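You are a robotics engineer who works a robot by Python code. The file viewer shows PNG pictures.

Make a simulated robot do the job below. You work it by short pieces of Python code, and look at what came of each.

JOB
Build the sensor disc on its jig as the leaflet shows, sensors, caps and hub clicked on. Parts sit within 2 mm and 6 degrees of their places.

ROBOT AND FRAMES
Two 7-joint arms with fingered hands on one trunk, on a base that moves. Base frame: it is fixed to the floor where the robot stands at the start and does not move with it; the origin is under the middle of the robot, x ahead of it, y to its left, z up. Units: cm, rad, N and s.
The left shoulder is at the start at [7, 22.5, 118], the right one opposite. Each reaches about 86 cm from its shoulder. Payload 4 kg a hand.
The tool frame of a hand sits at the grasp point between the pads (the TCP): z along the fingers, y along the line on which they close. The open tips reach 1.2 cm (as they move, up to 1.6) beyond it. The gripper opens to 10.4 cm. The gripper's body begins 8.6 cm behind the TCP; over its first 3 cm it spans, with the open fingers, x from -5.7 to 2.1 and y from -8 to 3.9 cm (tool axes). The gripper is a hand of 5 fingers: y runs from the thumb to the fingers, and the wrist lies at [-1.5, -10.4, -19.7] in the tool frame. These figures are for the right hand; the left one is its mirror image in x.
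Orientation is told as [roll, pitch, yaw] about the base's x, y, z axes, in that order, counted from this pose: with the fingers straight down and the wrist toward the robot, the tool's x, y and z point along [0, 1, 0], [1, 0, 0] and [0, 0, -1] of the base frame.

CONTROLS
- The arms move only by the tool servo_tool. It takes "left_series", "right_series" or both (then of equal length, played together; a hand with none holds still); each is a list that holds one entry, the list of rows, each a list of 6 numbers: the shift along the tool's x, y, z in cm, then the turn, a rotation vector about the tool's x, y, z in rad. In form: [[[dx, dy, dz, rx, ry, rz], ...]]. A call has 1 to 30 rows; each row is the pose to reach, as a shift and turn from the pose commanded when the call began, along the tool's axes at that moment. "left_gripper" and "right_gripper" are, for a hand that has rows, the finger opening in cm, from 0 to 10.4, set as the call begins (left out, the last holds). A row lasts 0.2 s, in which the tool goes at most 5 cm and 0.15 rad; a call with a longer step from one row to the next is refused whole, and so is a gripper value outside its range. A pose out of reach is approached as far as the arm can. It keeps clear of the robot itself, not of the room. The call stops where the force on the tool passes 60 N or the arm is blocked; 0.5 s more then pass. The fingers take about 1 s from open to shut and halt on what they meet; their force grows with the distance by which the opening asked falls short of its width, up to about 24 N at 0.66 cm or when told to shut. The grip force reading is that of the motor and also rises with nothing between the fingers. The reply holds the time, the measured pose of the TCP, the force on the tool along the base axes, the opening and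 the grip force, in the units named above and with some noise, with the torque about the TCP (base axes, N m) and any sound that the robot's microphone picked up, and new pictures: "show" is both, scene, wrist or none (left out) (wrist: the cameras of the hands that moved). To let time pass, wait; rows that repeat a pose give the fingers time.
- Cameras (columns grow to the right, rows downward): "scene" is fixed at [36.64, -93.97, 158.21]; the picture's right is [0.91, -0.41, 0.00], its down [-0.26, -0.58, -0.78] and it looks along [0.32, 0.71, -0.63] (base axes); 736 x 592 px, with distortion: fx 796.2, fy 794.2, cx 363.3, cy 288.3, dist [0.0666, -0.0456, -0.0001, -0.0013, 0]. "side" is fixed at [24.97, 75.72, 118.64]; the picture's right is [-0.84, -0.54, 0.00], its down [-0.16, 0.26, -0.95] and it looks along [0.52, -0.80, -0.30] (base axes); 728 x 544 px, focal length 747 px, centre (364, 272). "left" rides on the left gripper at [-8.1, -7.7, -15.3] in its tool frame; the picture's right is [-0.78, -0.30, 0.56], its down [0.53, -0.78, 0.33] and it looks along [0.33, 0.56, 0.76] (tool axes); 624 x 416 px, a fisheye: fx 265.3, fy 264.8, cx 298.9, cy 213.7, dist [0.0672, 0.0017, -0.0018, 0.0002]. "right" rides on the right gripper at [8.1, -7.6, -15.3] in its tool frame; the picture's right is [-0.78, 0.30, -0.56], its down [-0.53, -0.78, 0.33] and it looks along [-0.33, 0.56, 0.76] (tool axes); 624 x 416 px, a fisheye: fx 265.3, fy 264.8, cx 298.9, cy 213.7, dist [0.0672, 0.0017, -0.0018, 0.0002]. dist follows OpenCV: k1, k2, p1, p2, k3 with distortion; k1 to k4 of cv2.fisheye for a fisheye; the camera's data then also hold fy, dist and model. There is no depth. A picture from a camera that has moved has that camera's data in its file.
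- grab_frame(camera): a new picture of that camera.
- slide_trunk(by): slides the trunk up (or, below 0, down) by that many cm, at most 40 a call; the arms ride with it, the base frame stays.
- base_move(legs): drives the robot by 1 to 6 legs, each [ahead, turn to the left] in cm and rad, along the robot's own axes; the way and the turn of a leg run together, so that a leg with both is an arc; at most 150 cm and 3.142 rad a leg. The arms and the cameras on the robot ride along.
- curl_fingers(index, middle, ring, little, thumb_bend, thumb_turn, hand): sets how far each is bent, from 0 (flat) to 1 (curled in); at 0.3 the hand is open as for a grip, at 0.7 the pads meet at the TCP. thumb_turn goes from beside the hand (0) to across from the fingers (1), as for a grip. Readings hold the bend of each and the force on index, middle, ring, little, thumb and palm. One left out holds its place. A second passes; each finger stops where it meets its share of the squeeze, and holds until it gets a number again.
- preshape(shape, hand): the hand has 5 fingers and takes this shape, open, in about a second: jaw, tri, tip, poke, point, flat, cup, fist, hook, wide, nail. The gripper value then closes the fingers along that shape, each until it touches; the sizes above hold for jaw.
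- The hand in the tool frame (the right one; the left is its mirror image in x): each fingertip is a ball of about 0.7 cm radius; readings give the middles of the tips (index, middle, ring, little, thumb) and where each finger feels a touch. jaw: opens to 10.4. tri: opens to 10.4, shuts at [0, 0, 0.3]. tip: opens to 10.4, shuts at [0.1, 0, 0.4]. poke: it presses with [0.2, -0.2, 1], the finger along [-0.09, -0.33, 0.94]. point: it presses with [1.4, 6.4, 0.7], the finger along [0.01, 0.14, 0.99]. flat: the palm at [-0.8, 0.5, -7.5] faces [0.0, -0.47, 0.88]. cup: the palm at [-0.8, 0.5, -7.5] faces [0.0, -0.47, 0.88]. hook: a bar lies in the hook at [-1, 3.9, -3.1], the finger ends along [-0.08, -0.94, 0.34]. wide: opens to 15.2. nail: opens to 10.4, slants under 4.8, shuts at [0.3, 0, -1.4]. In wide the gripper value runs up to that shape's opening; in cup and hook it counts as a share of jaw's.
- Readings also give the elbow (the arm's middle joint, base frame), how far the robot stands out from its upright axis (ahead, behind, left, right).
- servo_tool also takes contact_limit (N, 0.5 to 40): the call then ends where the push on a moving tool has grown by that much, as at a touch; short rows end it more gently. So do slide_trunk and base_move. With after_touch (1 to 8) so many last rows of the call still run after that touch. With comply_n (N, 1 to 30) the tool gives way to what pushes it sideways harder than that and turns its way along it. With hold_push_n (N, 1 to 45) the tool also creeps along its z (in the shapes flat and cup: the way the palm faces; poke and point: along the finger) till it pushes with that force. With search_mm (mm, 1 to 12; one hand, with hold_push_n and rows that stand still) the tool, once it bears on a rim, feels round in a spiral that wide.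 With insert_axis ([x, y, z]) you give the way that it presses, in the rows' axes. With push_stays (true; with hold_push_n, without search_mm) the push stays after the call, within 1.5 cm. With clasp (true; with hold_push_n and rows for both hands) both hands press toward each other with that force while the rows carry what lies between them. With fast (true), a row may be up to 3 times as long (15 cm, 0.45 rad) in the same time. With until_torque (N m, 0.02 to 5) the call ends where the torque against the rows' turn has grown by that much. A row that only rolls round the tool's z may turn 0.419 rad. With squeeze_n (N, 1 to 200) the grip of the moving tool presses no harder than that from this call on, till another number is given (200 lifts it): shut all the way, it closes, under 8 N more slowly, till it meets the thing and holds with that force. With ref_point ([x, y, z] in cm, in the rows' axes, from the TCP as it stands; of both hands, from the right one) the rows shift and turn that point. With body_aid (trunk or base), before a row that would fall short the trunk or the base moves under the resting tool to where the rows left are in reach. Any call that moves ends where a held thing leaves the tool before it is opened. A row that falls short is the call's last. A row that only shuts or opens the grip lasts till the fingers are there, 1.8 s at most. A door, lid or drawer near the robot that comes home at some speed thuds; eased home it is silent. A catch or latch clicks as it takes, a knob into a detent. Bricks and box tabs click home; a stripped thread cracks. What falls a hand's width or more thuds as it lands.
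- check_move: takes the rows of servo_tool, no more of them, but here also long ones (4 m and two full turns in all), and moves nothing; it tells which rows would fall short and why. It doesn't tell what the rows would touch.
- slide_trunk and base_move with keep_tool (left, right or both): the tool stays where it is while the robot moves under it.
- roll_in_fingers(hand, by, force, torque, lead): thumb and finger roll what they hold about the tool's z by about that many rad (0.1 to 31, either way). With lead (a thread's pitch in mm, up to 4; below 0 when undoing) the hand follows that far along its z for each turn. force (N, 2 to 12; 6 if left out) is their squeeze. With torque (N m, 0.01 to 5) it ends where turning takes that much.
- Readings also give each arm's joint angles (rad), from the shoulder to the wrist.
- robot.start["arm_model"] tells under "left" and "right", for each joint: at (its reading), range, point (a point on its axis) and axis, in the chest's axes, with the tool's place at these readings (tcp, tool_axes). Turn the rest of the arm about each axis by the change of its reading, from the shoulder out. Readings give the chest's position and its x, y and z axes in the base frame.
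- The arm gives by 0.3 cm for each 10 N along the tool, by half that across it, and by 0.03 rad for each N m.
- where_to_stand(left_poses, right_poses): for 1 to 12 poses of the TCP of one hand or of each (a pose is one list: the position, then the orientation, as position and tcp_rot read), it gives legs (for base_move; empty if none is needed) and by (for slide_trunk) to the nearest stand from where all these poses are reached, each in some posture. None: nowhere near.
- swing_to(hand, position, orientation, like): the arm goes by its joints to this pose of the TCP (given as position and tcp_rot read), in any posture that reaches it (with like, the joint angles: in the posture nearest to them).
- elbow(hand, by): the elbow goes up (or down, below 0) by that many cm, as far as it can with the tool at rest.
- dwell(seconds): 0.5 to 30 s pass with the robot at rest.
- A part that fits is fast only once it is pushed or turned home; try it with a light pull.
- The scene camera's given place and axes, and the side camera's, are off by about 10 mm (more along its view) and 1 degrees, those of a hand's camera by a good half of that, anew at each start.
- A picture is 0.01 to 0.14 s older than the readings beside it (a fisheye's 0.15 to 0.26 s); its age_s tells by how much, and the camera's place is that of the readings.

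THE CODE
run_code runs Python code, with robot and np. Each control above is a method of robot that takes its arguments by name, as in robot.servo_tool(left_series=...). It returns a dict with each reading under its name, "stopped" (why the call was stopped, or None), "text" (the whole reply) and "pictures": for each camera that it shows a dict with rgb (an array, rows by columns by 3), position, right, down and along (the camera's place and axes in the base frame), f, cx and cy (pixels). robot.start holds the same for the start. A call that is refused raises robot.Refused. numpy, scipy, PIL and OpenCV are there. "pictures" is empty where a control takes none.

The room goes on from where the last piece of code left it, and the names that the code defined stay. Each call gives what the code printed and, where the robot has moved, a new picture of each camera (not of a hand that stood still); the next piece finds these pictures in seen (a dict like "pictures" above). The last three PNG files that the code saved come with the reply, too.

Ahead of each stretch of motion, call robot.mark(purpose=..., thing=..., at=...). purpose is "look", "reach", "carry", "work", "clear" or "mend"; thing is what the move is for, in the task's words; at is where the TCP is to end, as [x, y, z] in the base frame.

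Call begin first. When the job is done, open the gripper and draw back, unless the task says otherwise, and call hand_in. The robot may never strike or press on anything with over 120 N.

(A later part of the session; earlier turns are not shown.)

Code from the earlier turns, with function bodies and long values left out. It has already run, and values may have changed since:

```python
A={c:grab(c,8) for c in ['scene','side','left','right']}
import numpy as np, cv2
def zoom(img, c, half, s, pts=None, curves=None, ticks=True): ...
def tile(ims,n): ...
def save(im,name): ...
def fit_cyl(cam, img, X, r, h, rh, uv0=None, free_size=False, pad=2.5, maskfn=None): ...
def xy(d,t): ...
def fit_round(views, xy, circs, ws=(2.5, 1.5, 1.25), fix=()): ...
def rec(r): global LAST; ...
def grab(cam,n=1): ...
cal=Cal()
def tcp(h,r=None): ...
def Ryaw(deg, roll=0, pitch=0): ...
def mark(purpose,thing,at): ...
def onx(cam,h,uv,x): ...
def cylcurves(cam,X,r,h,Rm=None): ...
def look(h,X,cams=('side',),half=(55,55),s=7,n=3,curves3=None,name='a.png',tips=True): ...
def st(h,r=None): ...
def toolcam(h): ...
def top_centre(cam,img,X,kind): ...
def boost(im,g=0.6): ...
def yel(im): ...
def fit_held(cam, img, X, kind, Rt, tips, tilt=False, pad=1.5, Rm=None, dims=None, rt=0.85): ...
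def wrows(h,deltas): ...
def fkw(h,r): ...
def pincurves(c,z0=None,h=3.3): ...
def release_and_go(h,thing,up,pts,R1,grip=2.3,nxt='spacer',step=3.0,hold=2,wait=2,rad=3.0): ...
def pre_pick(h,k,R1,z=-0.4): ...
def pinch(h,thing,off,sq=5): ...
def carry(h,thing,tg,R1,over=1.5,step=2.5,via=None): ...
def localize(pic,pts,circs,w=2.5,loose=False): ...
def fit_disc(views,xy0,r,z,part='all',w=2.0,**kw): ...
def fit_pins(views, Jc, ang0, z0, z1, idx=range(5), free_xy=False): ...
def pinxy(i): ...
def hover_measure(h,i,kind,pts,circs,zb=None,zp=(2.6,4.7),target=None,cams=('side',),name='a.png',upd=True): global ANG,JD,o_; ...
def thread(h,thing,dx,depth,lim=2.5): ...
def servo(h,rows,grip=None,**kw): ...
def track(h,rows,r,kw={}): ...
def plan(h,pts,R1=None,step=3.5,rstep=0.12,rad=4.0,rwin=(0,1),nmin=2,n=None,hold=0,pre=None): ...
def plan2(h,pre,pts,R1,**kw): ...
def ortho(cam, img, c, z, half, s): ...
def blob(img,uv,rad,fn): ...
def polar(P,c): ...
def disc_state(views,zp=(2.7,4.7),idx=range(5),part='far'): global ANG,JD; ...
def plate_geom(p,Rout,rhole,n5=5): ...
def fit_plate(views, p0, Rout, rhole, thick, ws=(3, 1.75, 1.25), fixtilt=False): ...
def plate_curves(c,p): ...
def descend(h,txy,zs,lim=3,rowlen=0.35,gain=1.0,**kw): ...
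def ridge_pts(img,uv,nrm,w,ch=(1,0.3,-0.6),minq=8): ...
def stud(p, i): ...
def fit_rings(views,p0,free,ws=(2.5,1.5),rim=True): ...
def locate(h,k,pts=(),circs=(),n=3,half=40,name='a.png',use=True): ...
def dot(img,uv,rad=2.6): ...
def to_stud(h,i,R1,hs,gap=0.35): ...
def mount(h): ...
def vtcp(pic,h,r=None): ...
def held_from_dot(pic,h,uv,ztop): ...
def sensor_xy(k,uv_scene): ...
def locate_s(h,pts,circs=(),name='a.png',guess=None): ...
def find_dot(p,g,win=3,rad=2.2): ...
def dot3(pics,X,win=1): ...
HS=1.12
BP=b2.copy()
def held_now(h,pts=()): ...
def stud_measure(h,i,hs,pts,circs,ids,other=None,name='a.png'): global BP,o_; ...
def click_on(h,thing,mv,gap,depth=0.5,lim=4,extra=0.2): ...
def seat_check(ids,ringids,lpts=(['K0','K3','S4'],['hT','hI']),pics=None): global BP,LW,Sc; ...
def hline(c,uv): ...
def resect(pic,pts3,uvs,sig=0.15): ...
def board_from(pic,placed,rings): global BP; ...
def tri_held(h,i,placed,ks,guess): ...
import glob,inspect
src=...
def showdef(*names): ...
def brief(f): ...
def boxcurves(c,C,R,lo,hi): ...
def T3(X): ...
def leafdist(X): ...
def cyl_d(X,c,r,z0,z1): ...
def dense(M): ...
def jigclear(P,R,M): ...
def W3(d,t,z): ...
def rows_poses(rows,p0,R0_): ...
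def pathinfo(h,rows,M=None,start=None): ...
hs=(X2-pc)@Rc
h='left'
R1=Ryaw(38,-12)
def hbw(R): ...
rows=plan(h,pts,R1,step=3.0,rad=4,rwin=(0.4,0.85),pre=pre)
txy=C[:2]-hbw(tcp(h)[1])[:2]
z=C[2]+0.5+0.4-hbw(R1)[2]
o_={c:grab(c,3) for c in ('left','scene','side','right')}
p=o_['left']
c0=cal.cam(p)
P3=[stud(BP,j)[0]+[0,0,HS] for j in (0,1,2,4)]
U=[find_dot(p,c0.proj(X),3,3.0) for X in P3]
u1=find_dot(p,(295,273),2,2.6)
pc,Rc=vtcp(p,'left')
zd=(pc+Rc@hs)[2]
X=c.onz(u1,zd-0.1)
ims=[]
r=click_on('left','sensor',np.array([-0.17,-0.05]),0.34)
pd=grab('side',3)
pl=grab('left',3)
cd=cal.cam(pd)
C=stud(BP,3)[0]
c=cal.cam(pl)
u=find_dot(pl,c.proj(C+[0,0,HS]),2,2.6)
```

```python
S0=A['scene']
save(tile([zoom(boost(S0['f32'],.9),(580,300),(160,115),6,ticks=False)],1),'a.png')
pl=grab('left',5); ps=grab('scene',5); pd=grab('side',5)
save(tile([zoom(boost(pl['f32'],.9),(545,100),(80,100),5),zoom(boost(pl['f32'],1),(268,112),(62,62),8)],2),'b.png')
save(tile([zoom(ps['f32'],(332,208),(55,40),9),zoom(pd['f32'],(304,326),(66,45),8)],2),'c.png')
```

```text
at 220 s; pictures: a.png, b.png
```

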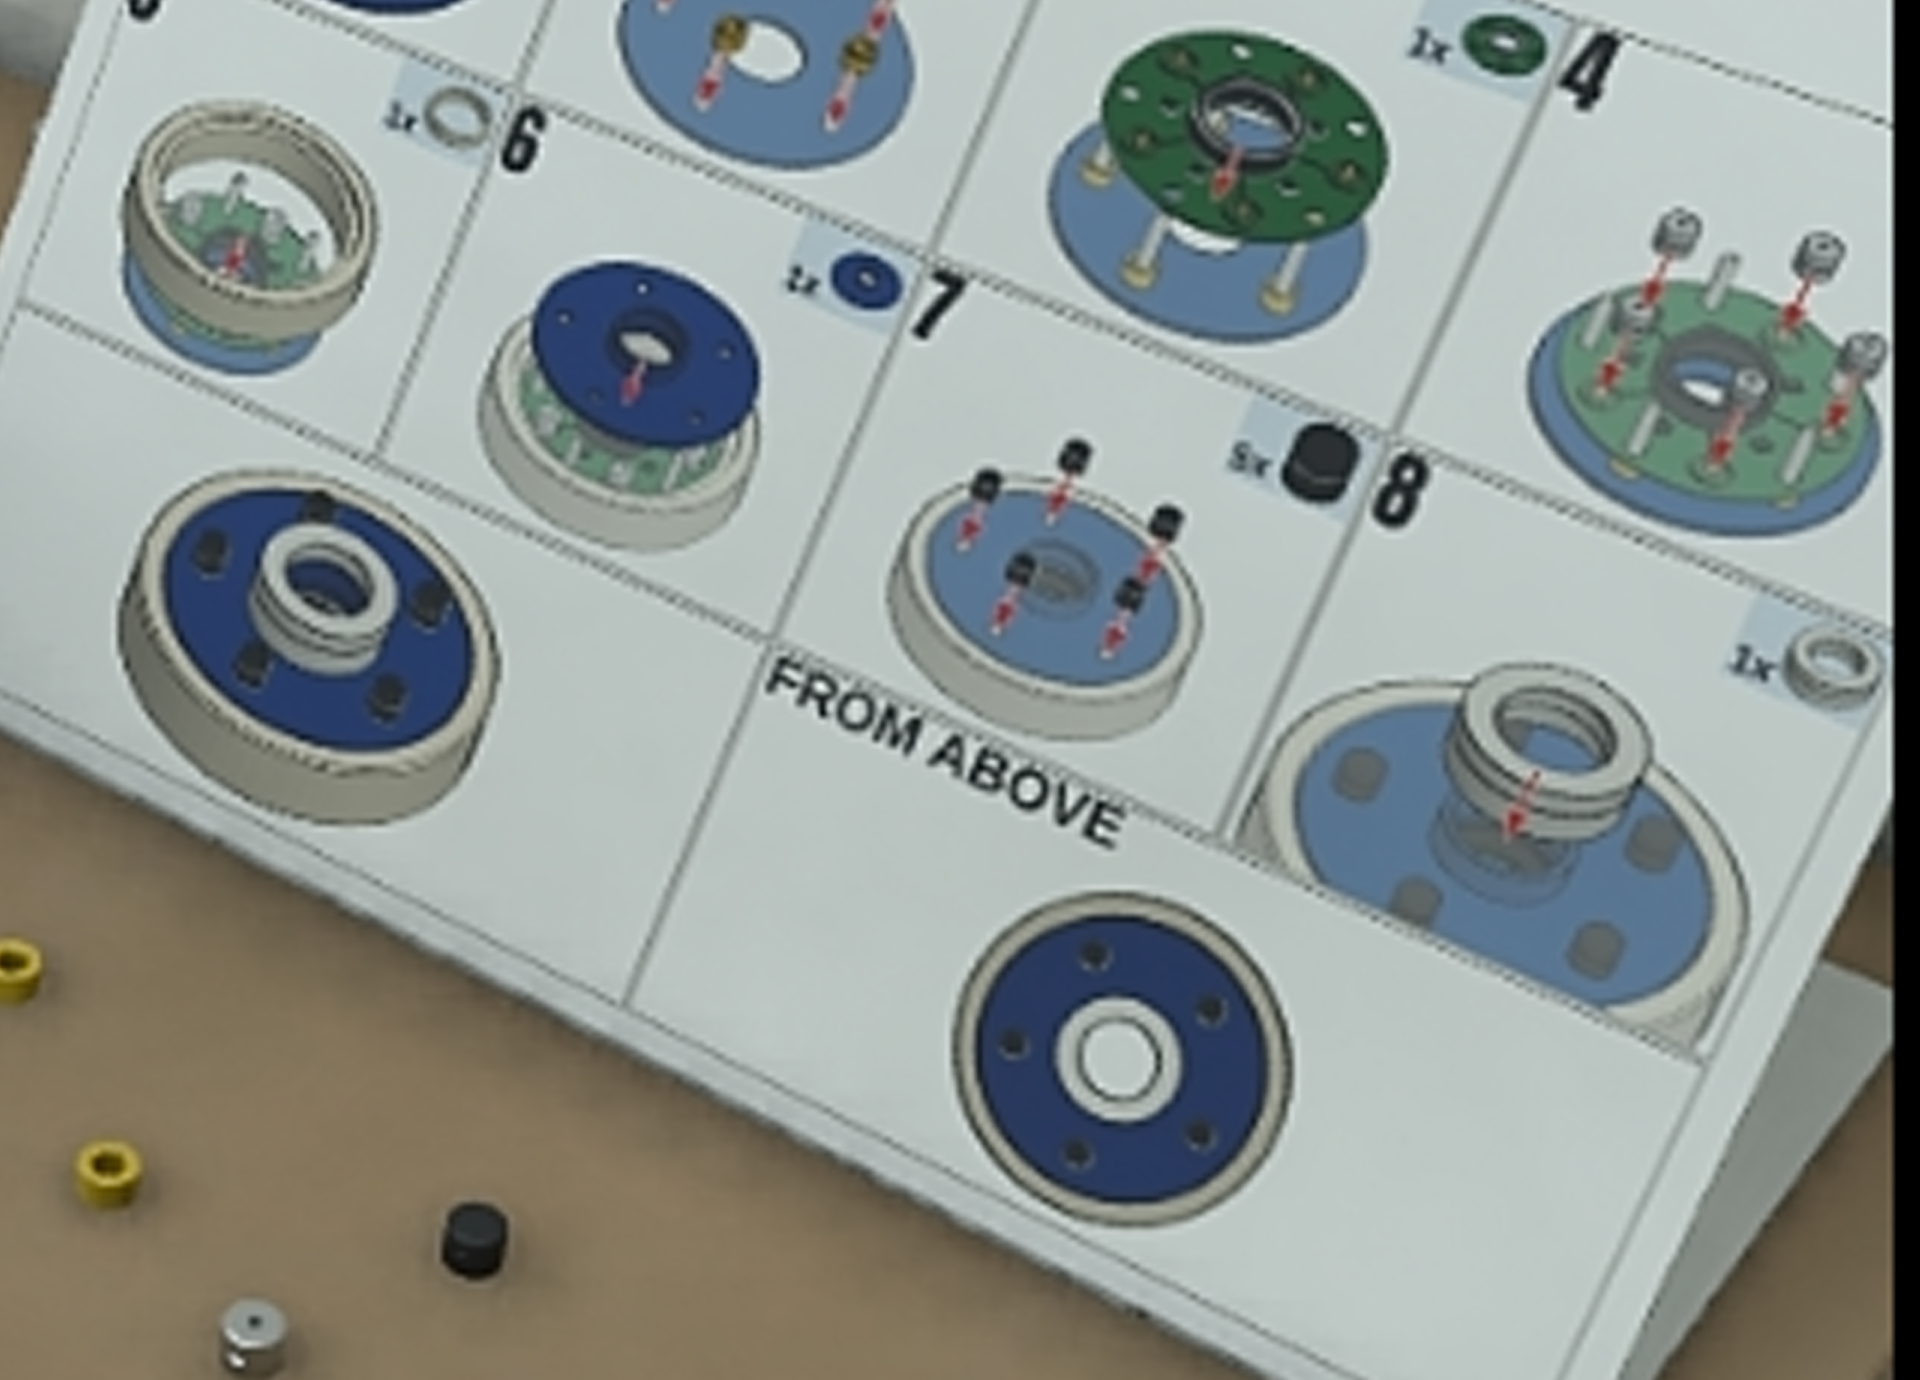

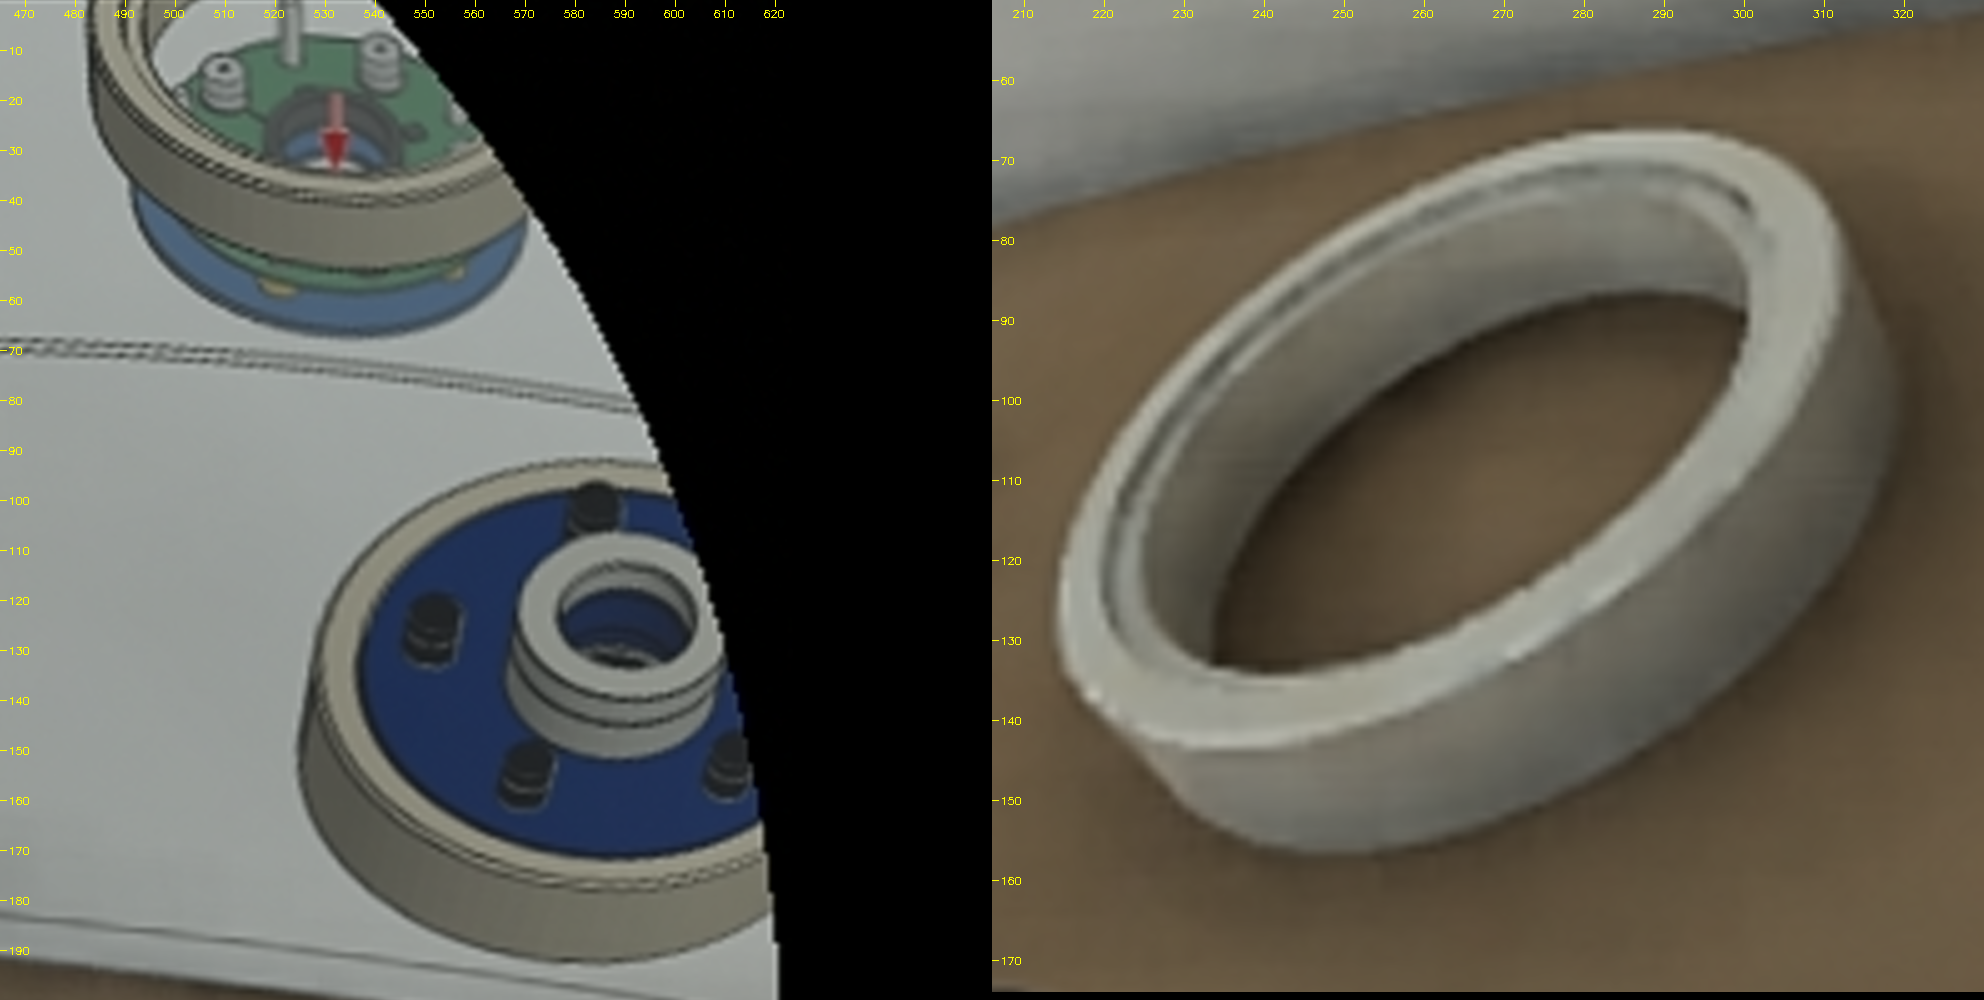

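```python
h='left'; RG=Ryaw(-10); rc=cal.P['ring']; ZT=cal.P['zt'][0]
tgt=np.r_[rc,ZT+5.2]-RG@np.array([0.1,0,0])
p0=tcp(h)[0]
release_and_go(h,'sensor',3.3,[np.r_[0.5*(p0[:2]+rc),ZT+8.0],tgt],RG,grip=2.1,nxt='ring',step=3.0,hold=0,rad=6)
r=rec(robot.preshape(shape='wide',hand='left')); st(h,r); print(r['left_fingertips'],r['left_bend'])
pl=grab('left',3); ps=grab('scene',3); pd=grab('side',3)
save(zoom(boost(pd['f32'],.7),(305,270),(100,95),6),'a.png')
save(zoom(boost(pl['f32'],.7),(312,208),(312,208),2),'b.png')
```

```text
left t=222.1 stop: None p [ 64.4  -10.6   91.25] rp [-0.209 -0.006] yaw 38.13 F [0.4, -0.1, -1.2] mF None open 1.94 gf 0.1 ff [0.0, 0.0, 0.1, 0.0, 0.0, 0.0] tips [0.07 1.8  0.45] [-0.04 -1.72  0.27] q [ 0.95  0.5  -1.43  2.01  0.41 -2.01  2.38]
   err [ 0.06 -0.02 -0.02]
left t=224.7 stop: None p [77.11  9.26 89.13] rp [-0.001  0.002] yaw -10.00 F [-0.1, -0.4, 0.4] mF None open 1.94 gf 0.0 ff [0.1, 0.0, 0.0, 0.0, 0.1, 0.1] tips [0.07 1.8  0.45] [-0.04 -1.72  0.27] q [ 1.16  0.92 -1.52  1.59  0.72 -0.94  1.13]
   err [ 0.01 -0.04 -0.12]
left t=225.6 stop: None p [77.09  9.21 89.14] rp [-0.001  0.001] yaw -10.00 F [-0.4, -0.2, -0.3] mF None open 14.85 gf 0.1 ff [0.1, 0.0, 0.0, 0.0, 0.0, 0.0] tips [-0.37  7.85 -1.27] [ 0.05 -8.24 -1.35] q [ 1.16  0.92 -1.52  1.59  0.71 -0.94  1.14]
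[[-0.37, 7.85, -1.27], [1.08, 7.73, -1.14], [2.82, 7.78, -1.29], [4.71, 6.84, -2.96], [0.05, -8.24, -1.35]] [0.17, 0.19, 0.17, 0.15, 0.0, 1.0]
at 226 s; pictures: scene, left, side, a.png, b.png
```

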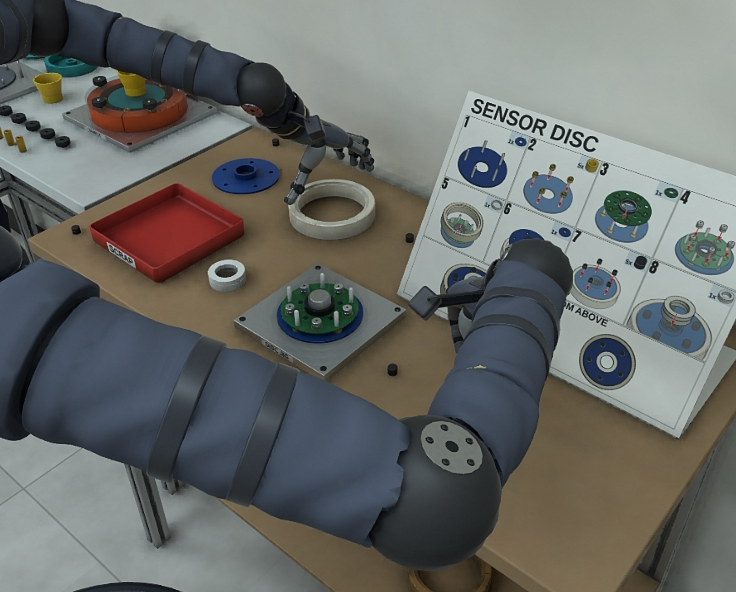

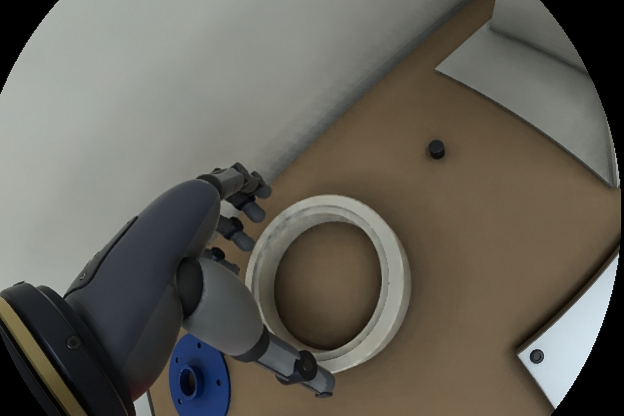

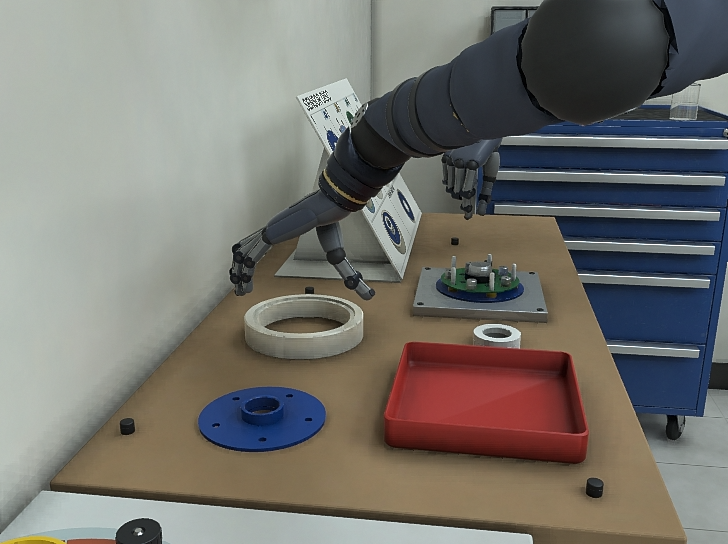

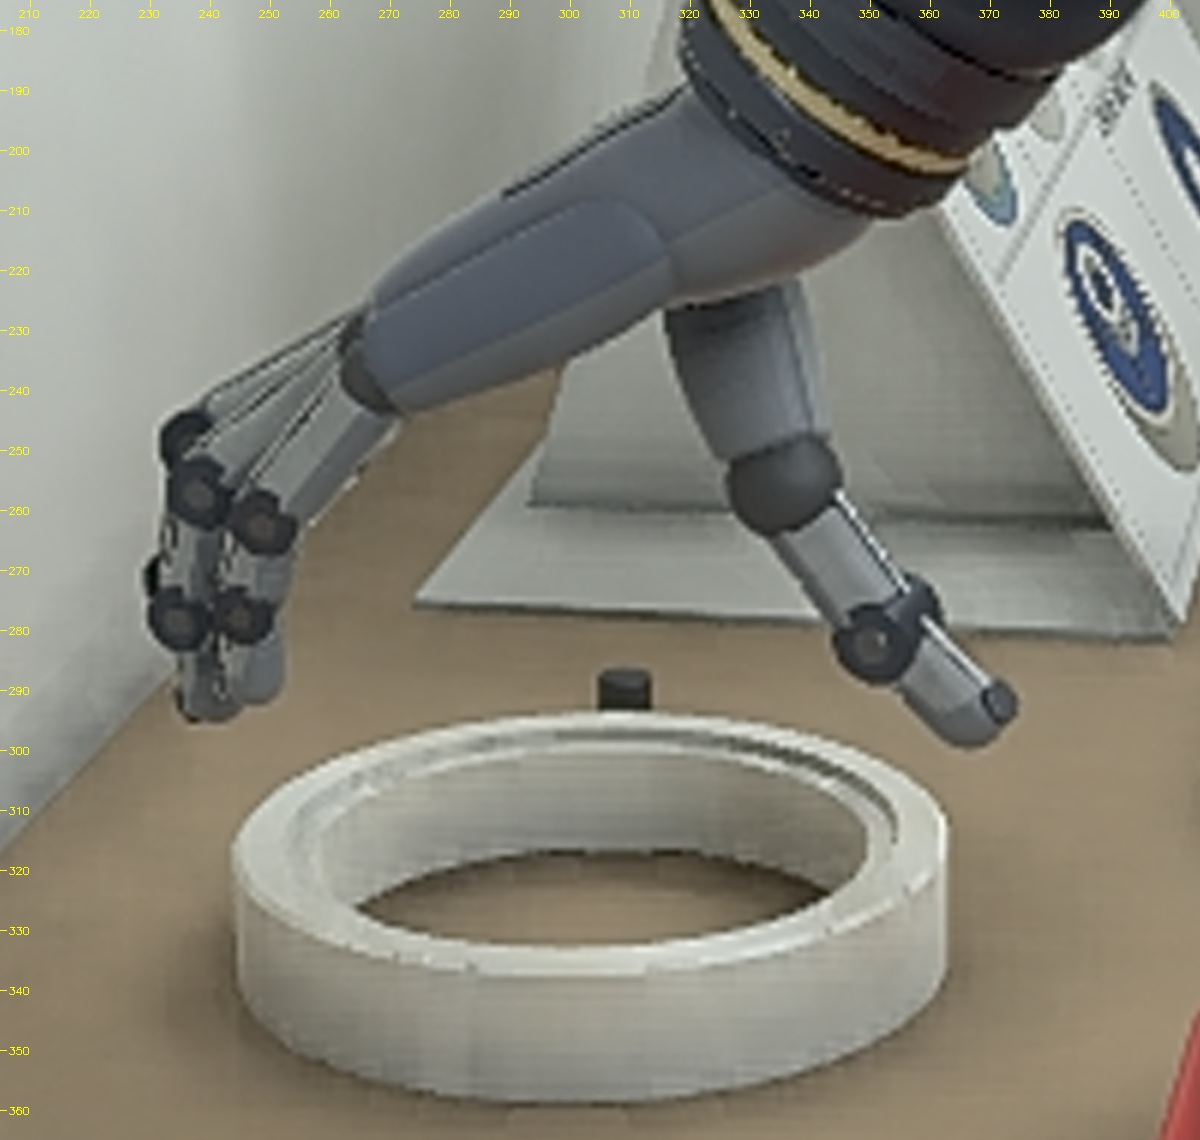

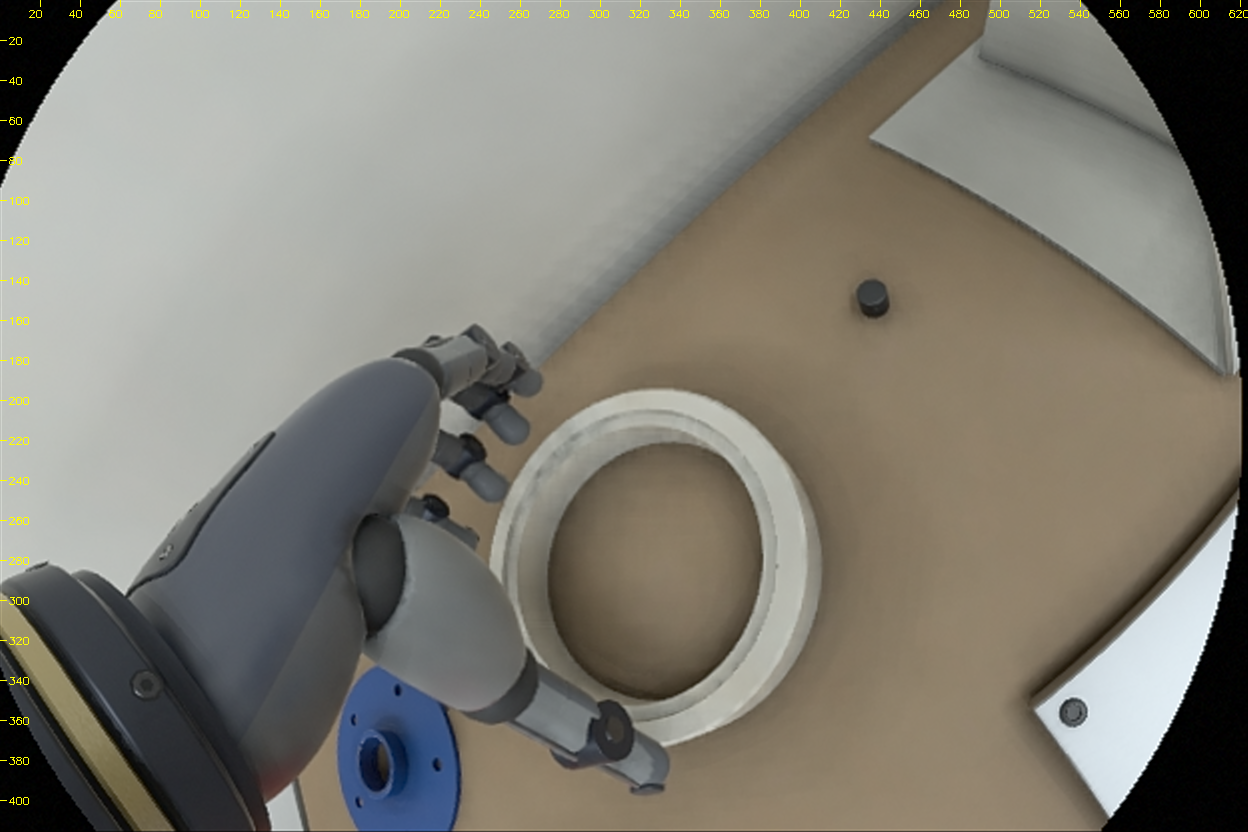

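```python
print(robot.start['left_fingertips'],robot.start['left_bend'],robot.start['left_shape'],robot.start['left_opening'],robot.start['left_position'],robot.start['left_tcp_rot'],robot.start['right_position'])
print(A.keys())
ims=[zoom(boost(A['left']['f32'],.7),(250,270),(130,130),3),zoom(boost(pl['f32'],.7),(250,270),(130,130),3)]
save(tile(ims,2),'a.png')
save(tile([A['side']['rgb'],A['scene']['rgb']],2),'b.png')
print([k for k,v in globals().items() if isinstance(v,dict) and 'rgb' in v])
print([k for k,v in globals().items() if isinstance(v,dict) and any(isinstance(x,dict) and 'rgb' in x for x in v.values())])
```

```text
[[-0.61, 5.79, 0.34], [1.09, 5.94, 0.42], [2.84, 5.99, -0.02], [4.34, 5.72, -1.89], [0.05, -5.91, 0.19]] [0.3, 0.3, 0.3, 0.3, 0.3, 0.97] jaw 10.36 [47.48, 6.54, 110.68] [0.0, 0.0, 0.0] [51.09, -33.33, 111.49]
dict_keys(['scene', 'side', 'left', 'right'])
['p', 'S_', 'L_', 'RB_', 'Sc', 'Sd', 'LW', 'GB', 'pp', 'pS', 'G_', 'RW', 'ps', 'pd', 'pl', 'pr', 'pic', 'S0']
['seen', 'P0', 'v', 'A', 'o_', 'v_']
at 226 s; pictures: a.png, b.png
```

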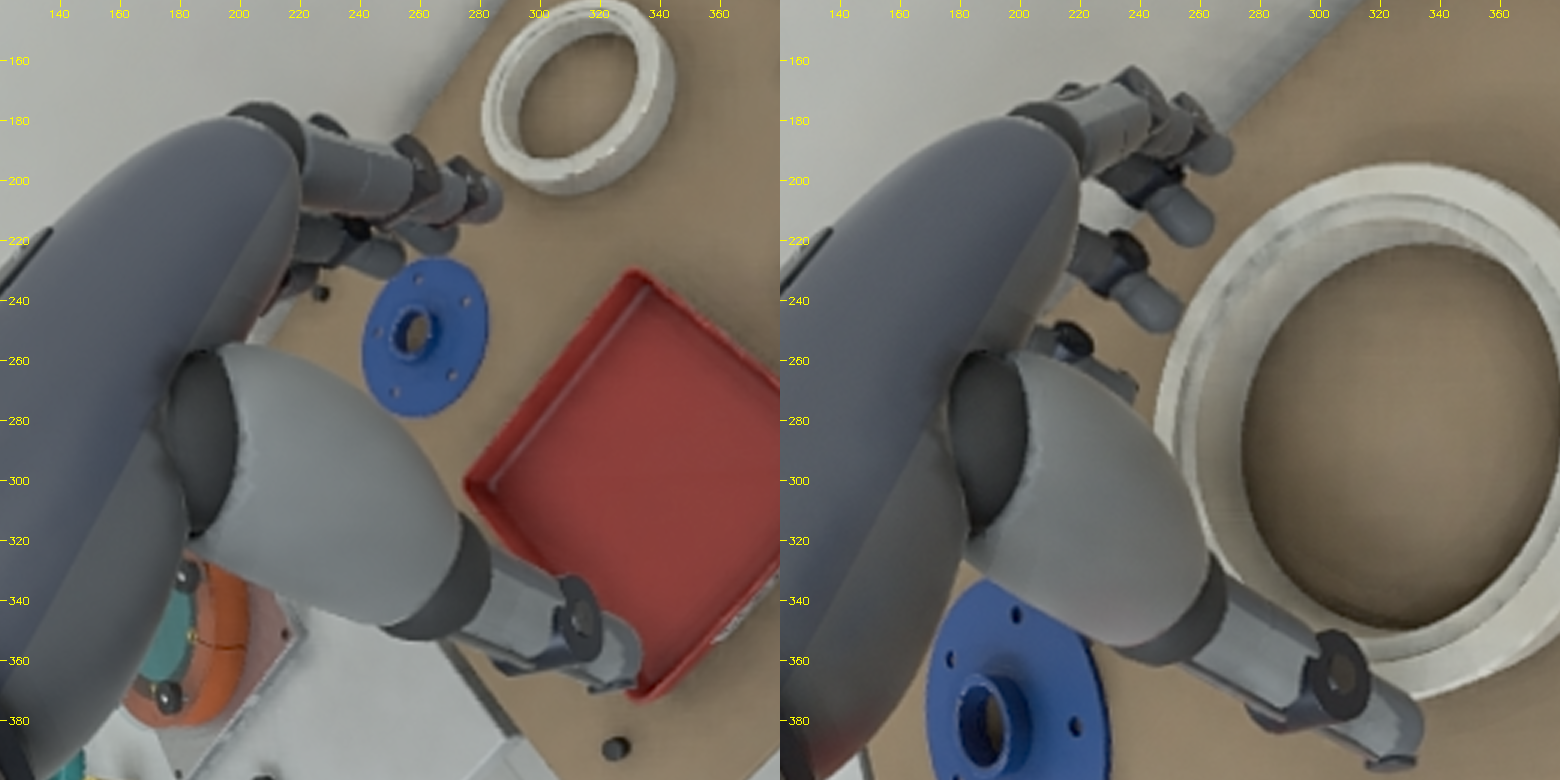

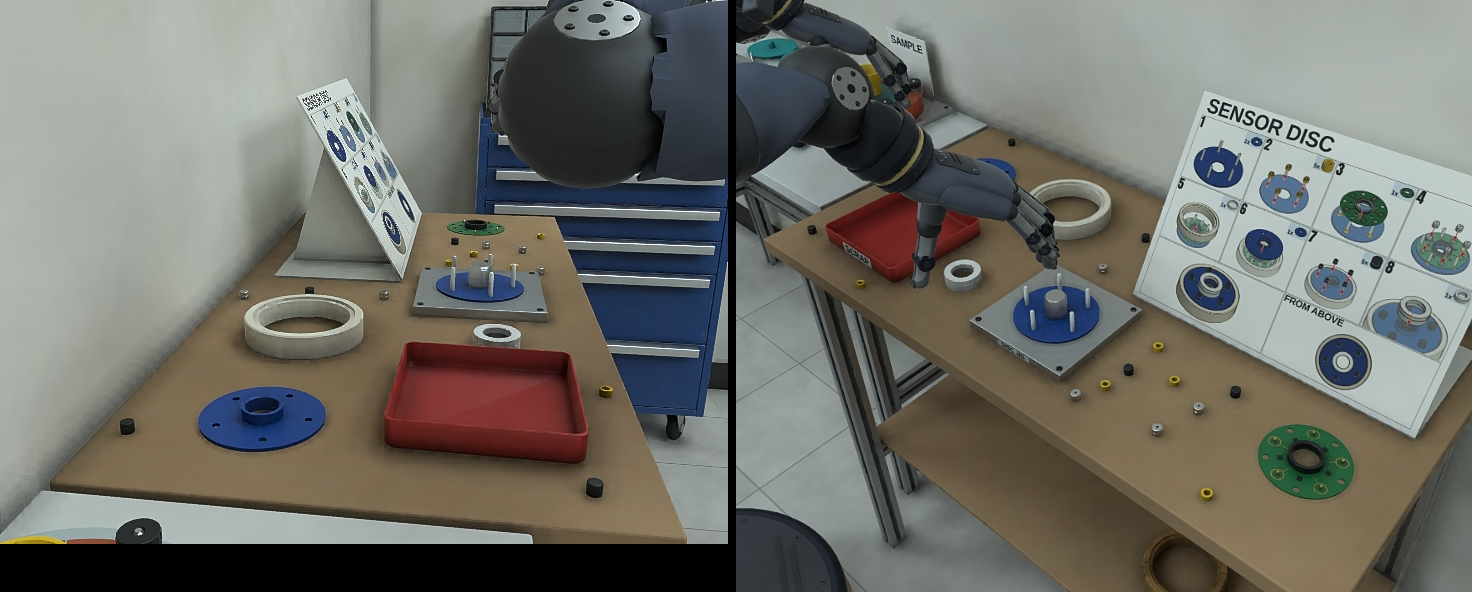

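```python
v=localize(pl,['K3','C3'],['rT','cF']); c=cal.cam(pl); pc,Rc=vtcp(pl,'left'); print('vis-read',pc-tcp('left')[0])
def onx(uv,x):
    a=(c.onz(np.array(uv,float),ZT)-pc)@Rc; o=(c.t-pc)@Rc; d=a-o; return o+d*(x-o[0])/d[0]
print('thumb IP open',onx((313,346),-1.1),'wide',onx((308,365),-1.1))
print('index PIP open',onx((259,195),-1.45),'wide',onx((240,172),-1.4),'DIP open',onx((276,199),-1.3),'wide',onx((257,179),-1.15))
cd=cal.cam(pd)
def onxs(uv,x):
    a=(cd.onz(np.array(uv,float),ZT)-pc)@Rc; o=(cd.t-pc)@Rc; d=a-o; return o+d*(x-o[0])/d[0]
print('side: thumb MCP',onxs((335.5,255),0),'IP knob',onxs((351,282),1.1),'tip',onxs((366,293.5),0))
print('side: ring PIP',onxs((238,257),3.6),'DIP',onxs((234,278),3.5),'mid PIP',onxs((235.5,248),1.8),'little MCP',onxs((267,236),4.7),onxs((248.5,262),5.4),onxs((245,278),5.3))
cs=cal.cam(ps)
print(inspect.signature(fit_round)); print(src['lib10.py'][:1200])
```

```text
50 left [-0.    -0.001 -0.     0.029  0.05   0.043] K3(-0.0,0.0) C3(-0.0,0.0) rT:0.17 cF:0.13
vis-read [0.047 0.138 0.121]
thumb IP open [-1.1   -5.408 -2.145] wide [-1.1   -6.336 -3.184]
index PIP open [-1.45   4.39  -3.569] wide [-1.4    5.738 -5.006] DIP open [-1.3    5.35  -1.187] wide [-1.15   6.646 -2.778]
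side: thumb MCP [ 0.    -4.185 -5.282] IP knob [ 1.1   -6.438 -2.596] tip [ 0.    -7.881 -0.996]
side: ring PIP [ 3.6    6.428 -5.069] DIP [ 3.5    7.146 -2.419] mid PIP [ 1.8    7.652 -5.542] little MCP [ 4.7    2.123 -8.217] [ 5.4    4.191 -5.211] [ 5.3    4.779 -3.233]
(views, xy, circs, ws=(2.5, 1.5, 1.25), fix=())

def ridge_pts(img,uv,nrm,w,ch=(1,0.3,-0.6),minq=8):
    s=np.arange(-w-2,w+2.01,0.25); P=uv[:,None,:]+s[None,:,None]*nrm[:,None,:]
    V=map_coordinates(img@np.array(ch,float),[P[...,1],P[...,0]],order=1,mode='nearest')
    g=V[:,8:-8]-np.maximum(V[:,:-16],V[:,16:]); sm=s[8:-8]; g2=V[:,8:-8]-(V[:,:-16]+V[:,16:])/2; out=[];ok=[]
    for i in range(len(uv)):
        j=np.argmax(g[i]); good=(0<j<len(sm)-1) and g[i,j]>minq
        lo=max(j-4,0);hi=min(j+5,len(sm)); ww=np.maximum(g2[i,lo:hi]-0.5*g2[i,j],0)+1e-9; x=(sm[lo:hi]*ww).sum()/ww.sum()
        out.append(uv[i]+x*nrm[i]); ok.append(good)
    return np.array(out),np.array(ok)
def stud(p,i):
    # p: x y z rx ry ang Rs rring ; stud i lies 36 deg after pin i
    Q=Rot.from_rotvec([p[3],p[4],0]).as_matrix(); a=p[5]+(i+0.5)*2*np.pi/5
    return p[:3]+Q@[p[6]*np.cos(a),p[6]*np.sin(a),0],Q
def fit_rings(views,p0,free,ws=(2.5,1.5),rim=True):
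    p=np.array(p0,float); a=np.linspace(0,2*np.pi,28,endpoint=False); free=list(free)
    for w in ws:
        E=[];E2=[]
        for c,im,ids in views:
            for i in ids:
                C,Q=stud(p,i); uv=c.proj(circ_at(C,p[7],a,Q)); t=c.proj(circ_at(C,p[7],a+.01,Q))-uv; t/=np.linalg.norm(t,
at 226 s; pictures: none, as the robot has not moved
```

```python
mark('reach','ring',np.r_[rc,ZT+1.0])
r=rec(robot.curl_fingers(index=0.06,middle=0.08,ring=0.08,little=0.03,thumb_bend=0.22,hand='left')); st('left',r); print(r['left_fingertips'],r['left_bend'])
pl=grab('left',3); ps=grab('scene',3); pd=grab('side',3)
save(zoom(boost(pd['f32'],.7),(295,270),(100,95),6),'a.png')
save(zoom(boost(pl['f32'],.7),(290,270),(150,130),4),'b.png')
```

```text
left t=226.9 stop: None p [77.09  9.22 89.15] rp [-0.001  0.001] yaw -10.00 F [0.4, 0.5, 0.3] mF [-0.02, -0.2, 0.13] open 13.32 gf 0.0 ff [0.0, 0.0, 0.0, 0.0, 0.0, 0.1] tips [-1.04  8.24 -1.21] [ 1.35 -6.41 -0.19] q [ 1.16  0.92 -1.52  1.59  0.71 -0.94  1.14]
[[-1.04, 8.24, -1.21], [1.01, 7.77, -0.69], [3.09, 8.02, -1.06], [5.33, 7.69, -3.74], [1.35, -6.41, -0.19]] [0.15, 0.19, 0.15, 0.0, 0.28, 1.0]
at 227 s; pictures: scene, left, side, a.png, b.png
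```

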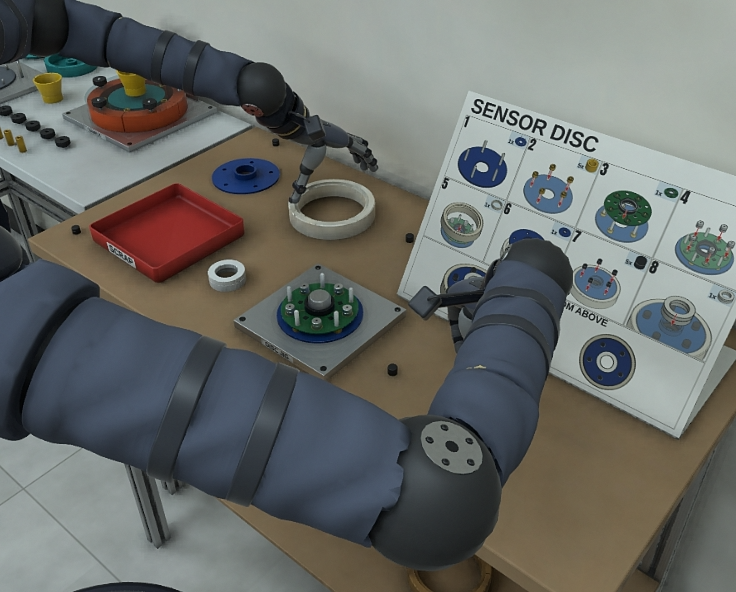

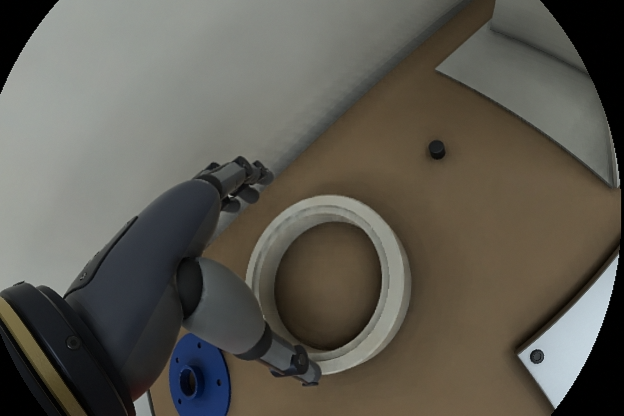

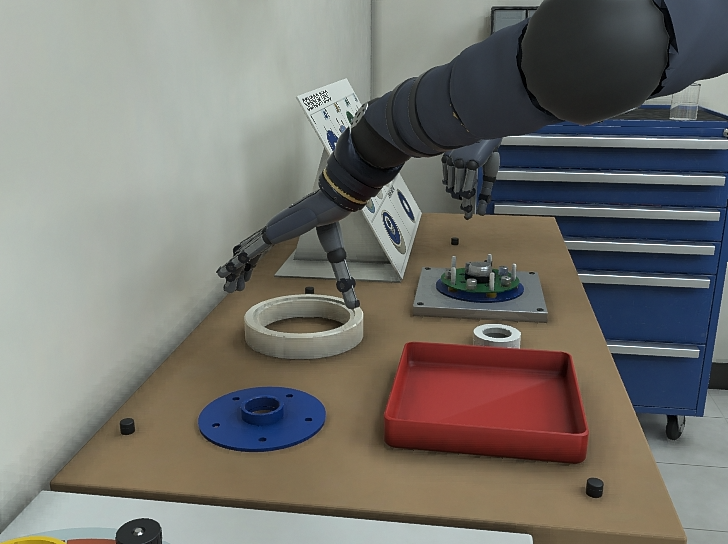

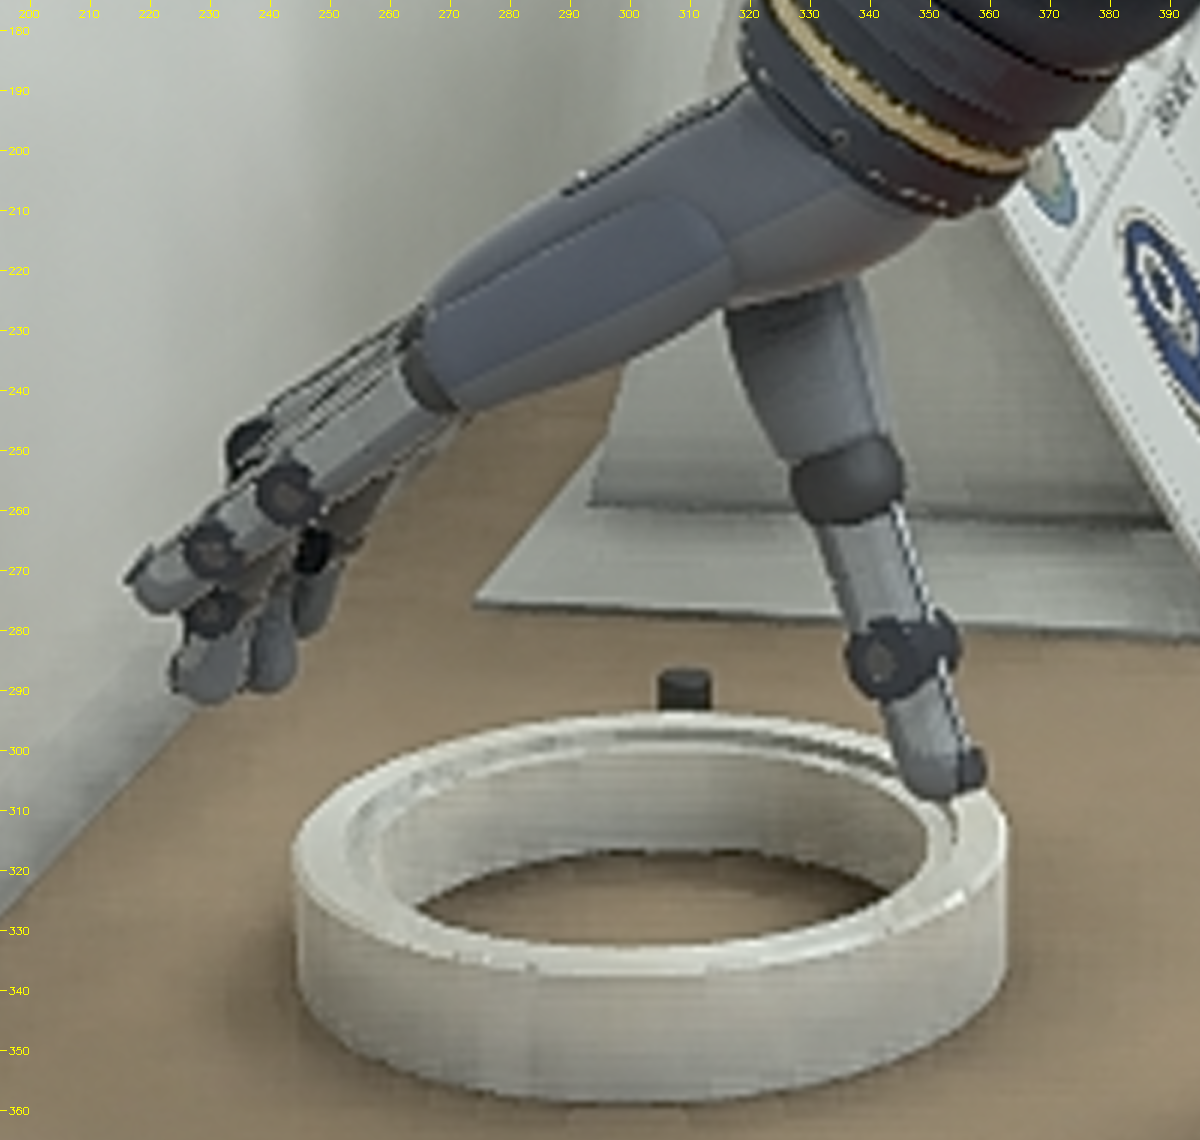

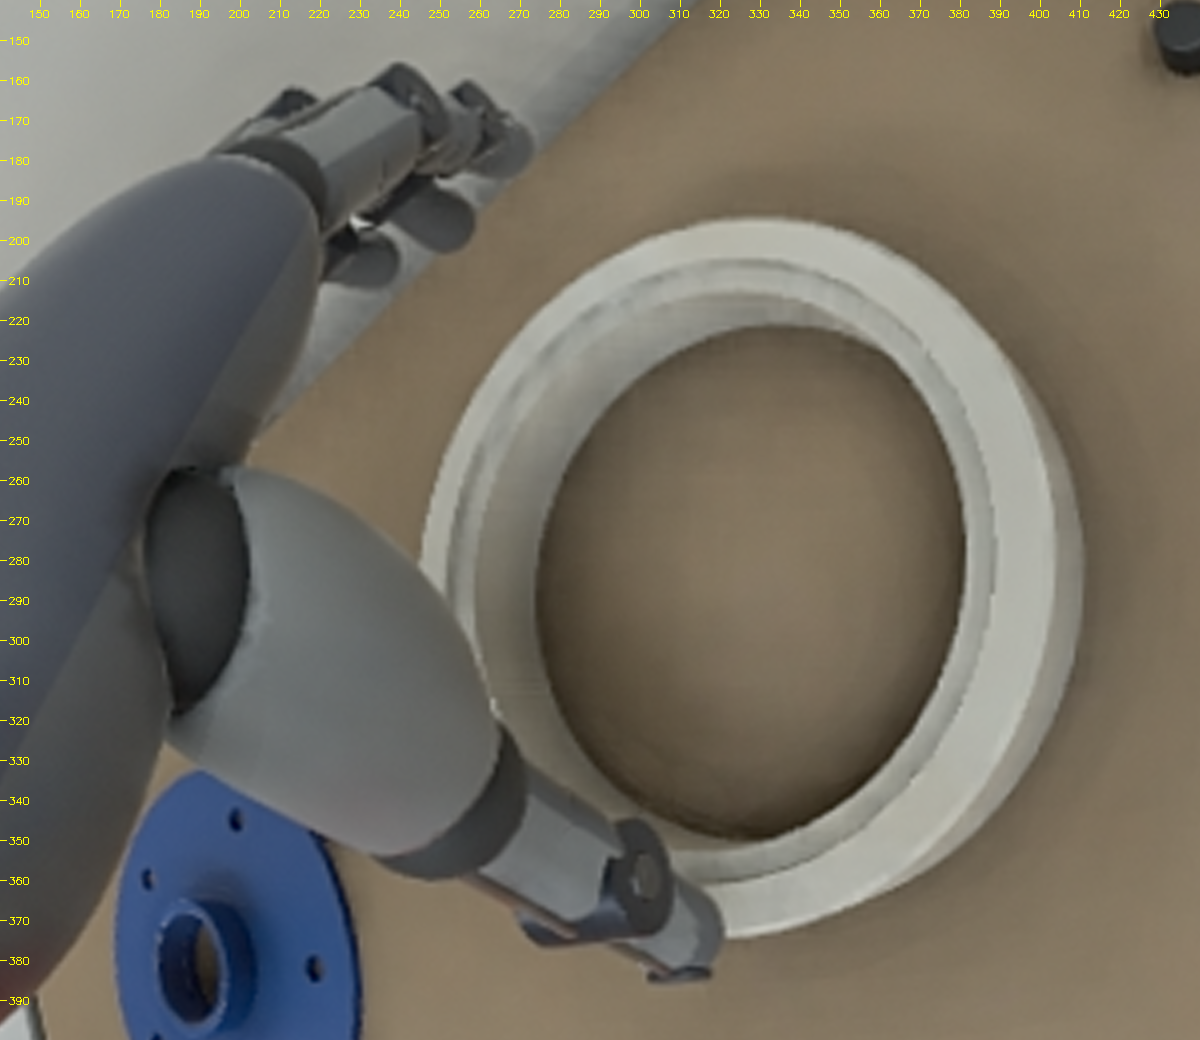

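```python
r=rec(robot.curl_fingers(index=0.02,middle=0.03,ring=0.03,thumb_bend=0.12,hand='left')); st('left',r); print(r['left_fingertips'],r['left_bend']); print(r['text'])
pl=grab('left',3); ps=grab('scene',3); pd=grab('side',3)
save(zoom(boost(pd['f32'],.7),(295,270),(100,95),6),'a.png')
```

```text
left t=228.2 stop: None p [77.09  9.21 89.15] rp [-0.001  0.001] yaw -10.00 F [-0.4, -0.1, 0.6] mF [0.15, 0.05, -0.04] open 15.02 gf 0.1 ff [0.0, 0.1, 0.1, 0.0, 0.0, 0.0] tips [-1.19  9.38 -2.1 ] [ 1.76 -6.81 -0.47] q [ 1.16  0.92 -1.52  1.59  0.71 -0.94  1.14]
[[-1.19, 9.38, -2.1], [1.14, 8.4, -0.53], [3.15, 9.16, -1.85], [5.26, 7.73, -3.83], [1.76, -6.81, -0.47]] [0.01, 0.15, 0.06, 0.0, 0.23, 1.0]
time: 228.2
left_position: [77.09, 9.21, 89.15]
left_tcp_rot: [-0.001, 0.001, 0.259]
left_force: [-0.4, -0.1, 0.6]
left_mean force: [0.15, 0.05, -0.04]
left_wrist_torque: [0.02, 0.0, -0.01]
left_opening: 15.02
left_grasp_force: 0.1
left_shape: fingers
left_bend: [0.01, 0.15, 0.06, 0.0, 0.23, 1.0]
left_finger forces: [0.0, 0.1, 0.1, 0.0, 0.0, 0.0]
left_fingertips: [[-1.19, 9.38, -2.1], [1.14, 8.4, -0.53], [3.15, 9.16, -1.85], [5.26, 7.73, -3.83], [1.76, -6.81, -0.47]]
left_joint angles: [1.162, 0.925, -1.52, 1.588, 0.712, -0.941, 1.138]
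left_elbow: [40.76, 23.35, 117.59]
right_position: [75.85, -35.52, 90.93]
right_tcp_rot: [0.001, 0.0, 1.395]
right_force: [-0.1, -0.5, 0.3]
right_mean force: [-0.08, 0.08, -0.19]
right_wrist_torque: [-0.04, -0.02, -0.02]
right_opening: 1.88
right_grasp_force: 0.0
right_shape: tip
right_bend: [0.61, 0.93, 0.95, 0.96, 0.63, 1.0]
right_finger forces: [0.0, 0.1, 0.1, 0.0, 0.0, 0.0]
right_fingertips: [[0.02, 1.79, 0.33], [-0.91, -0.43, -4.8], [-2.39, -0.67, -5.56], [-3.65, -0.78, -6.2], [0.01, -1.87, 0.31]]
right_joint angles: [1.127, 0.733, -1.37, 1.456, 1.695, -0.925, -0.77]
right_elbow: [52.9, -66.92, 115.62]
trunk travel left (down, up): [-75.8, 18.2]
robot x, y, heading: [18.65, -26.61, 0.088]
stands out: [71.9, 27.0, 54.5, 50.5]
chest position: [18.59, -26.42, 126.15]
chest axes: [[0.9961, 0.0881, -0.0002], [-0.0881, 0.9961, 0.0], [0.0002, 0.0001, 1.0]]
at 228 s; pictures: scene, left, side, a.png
```

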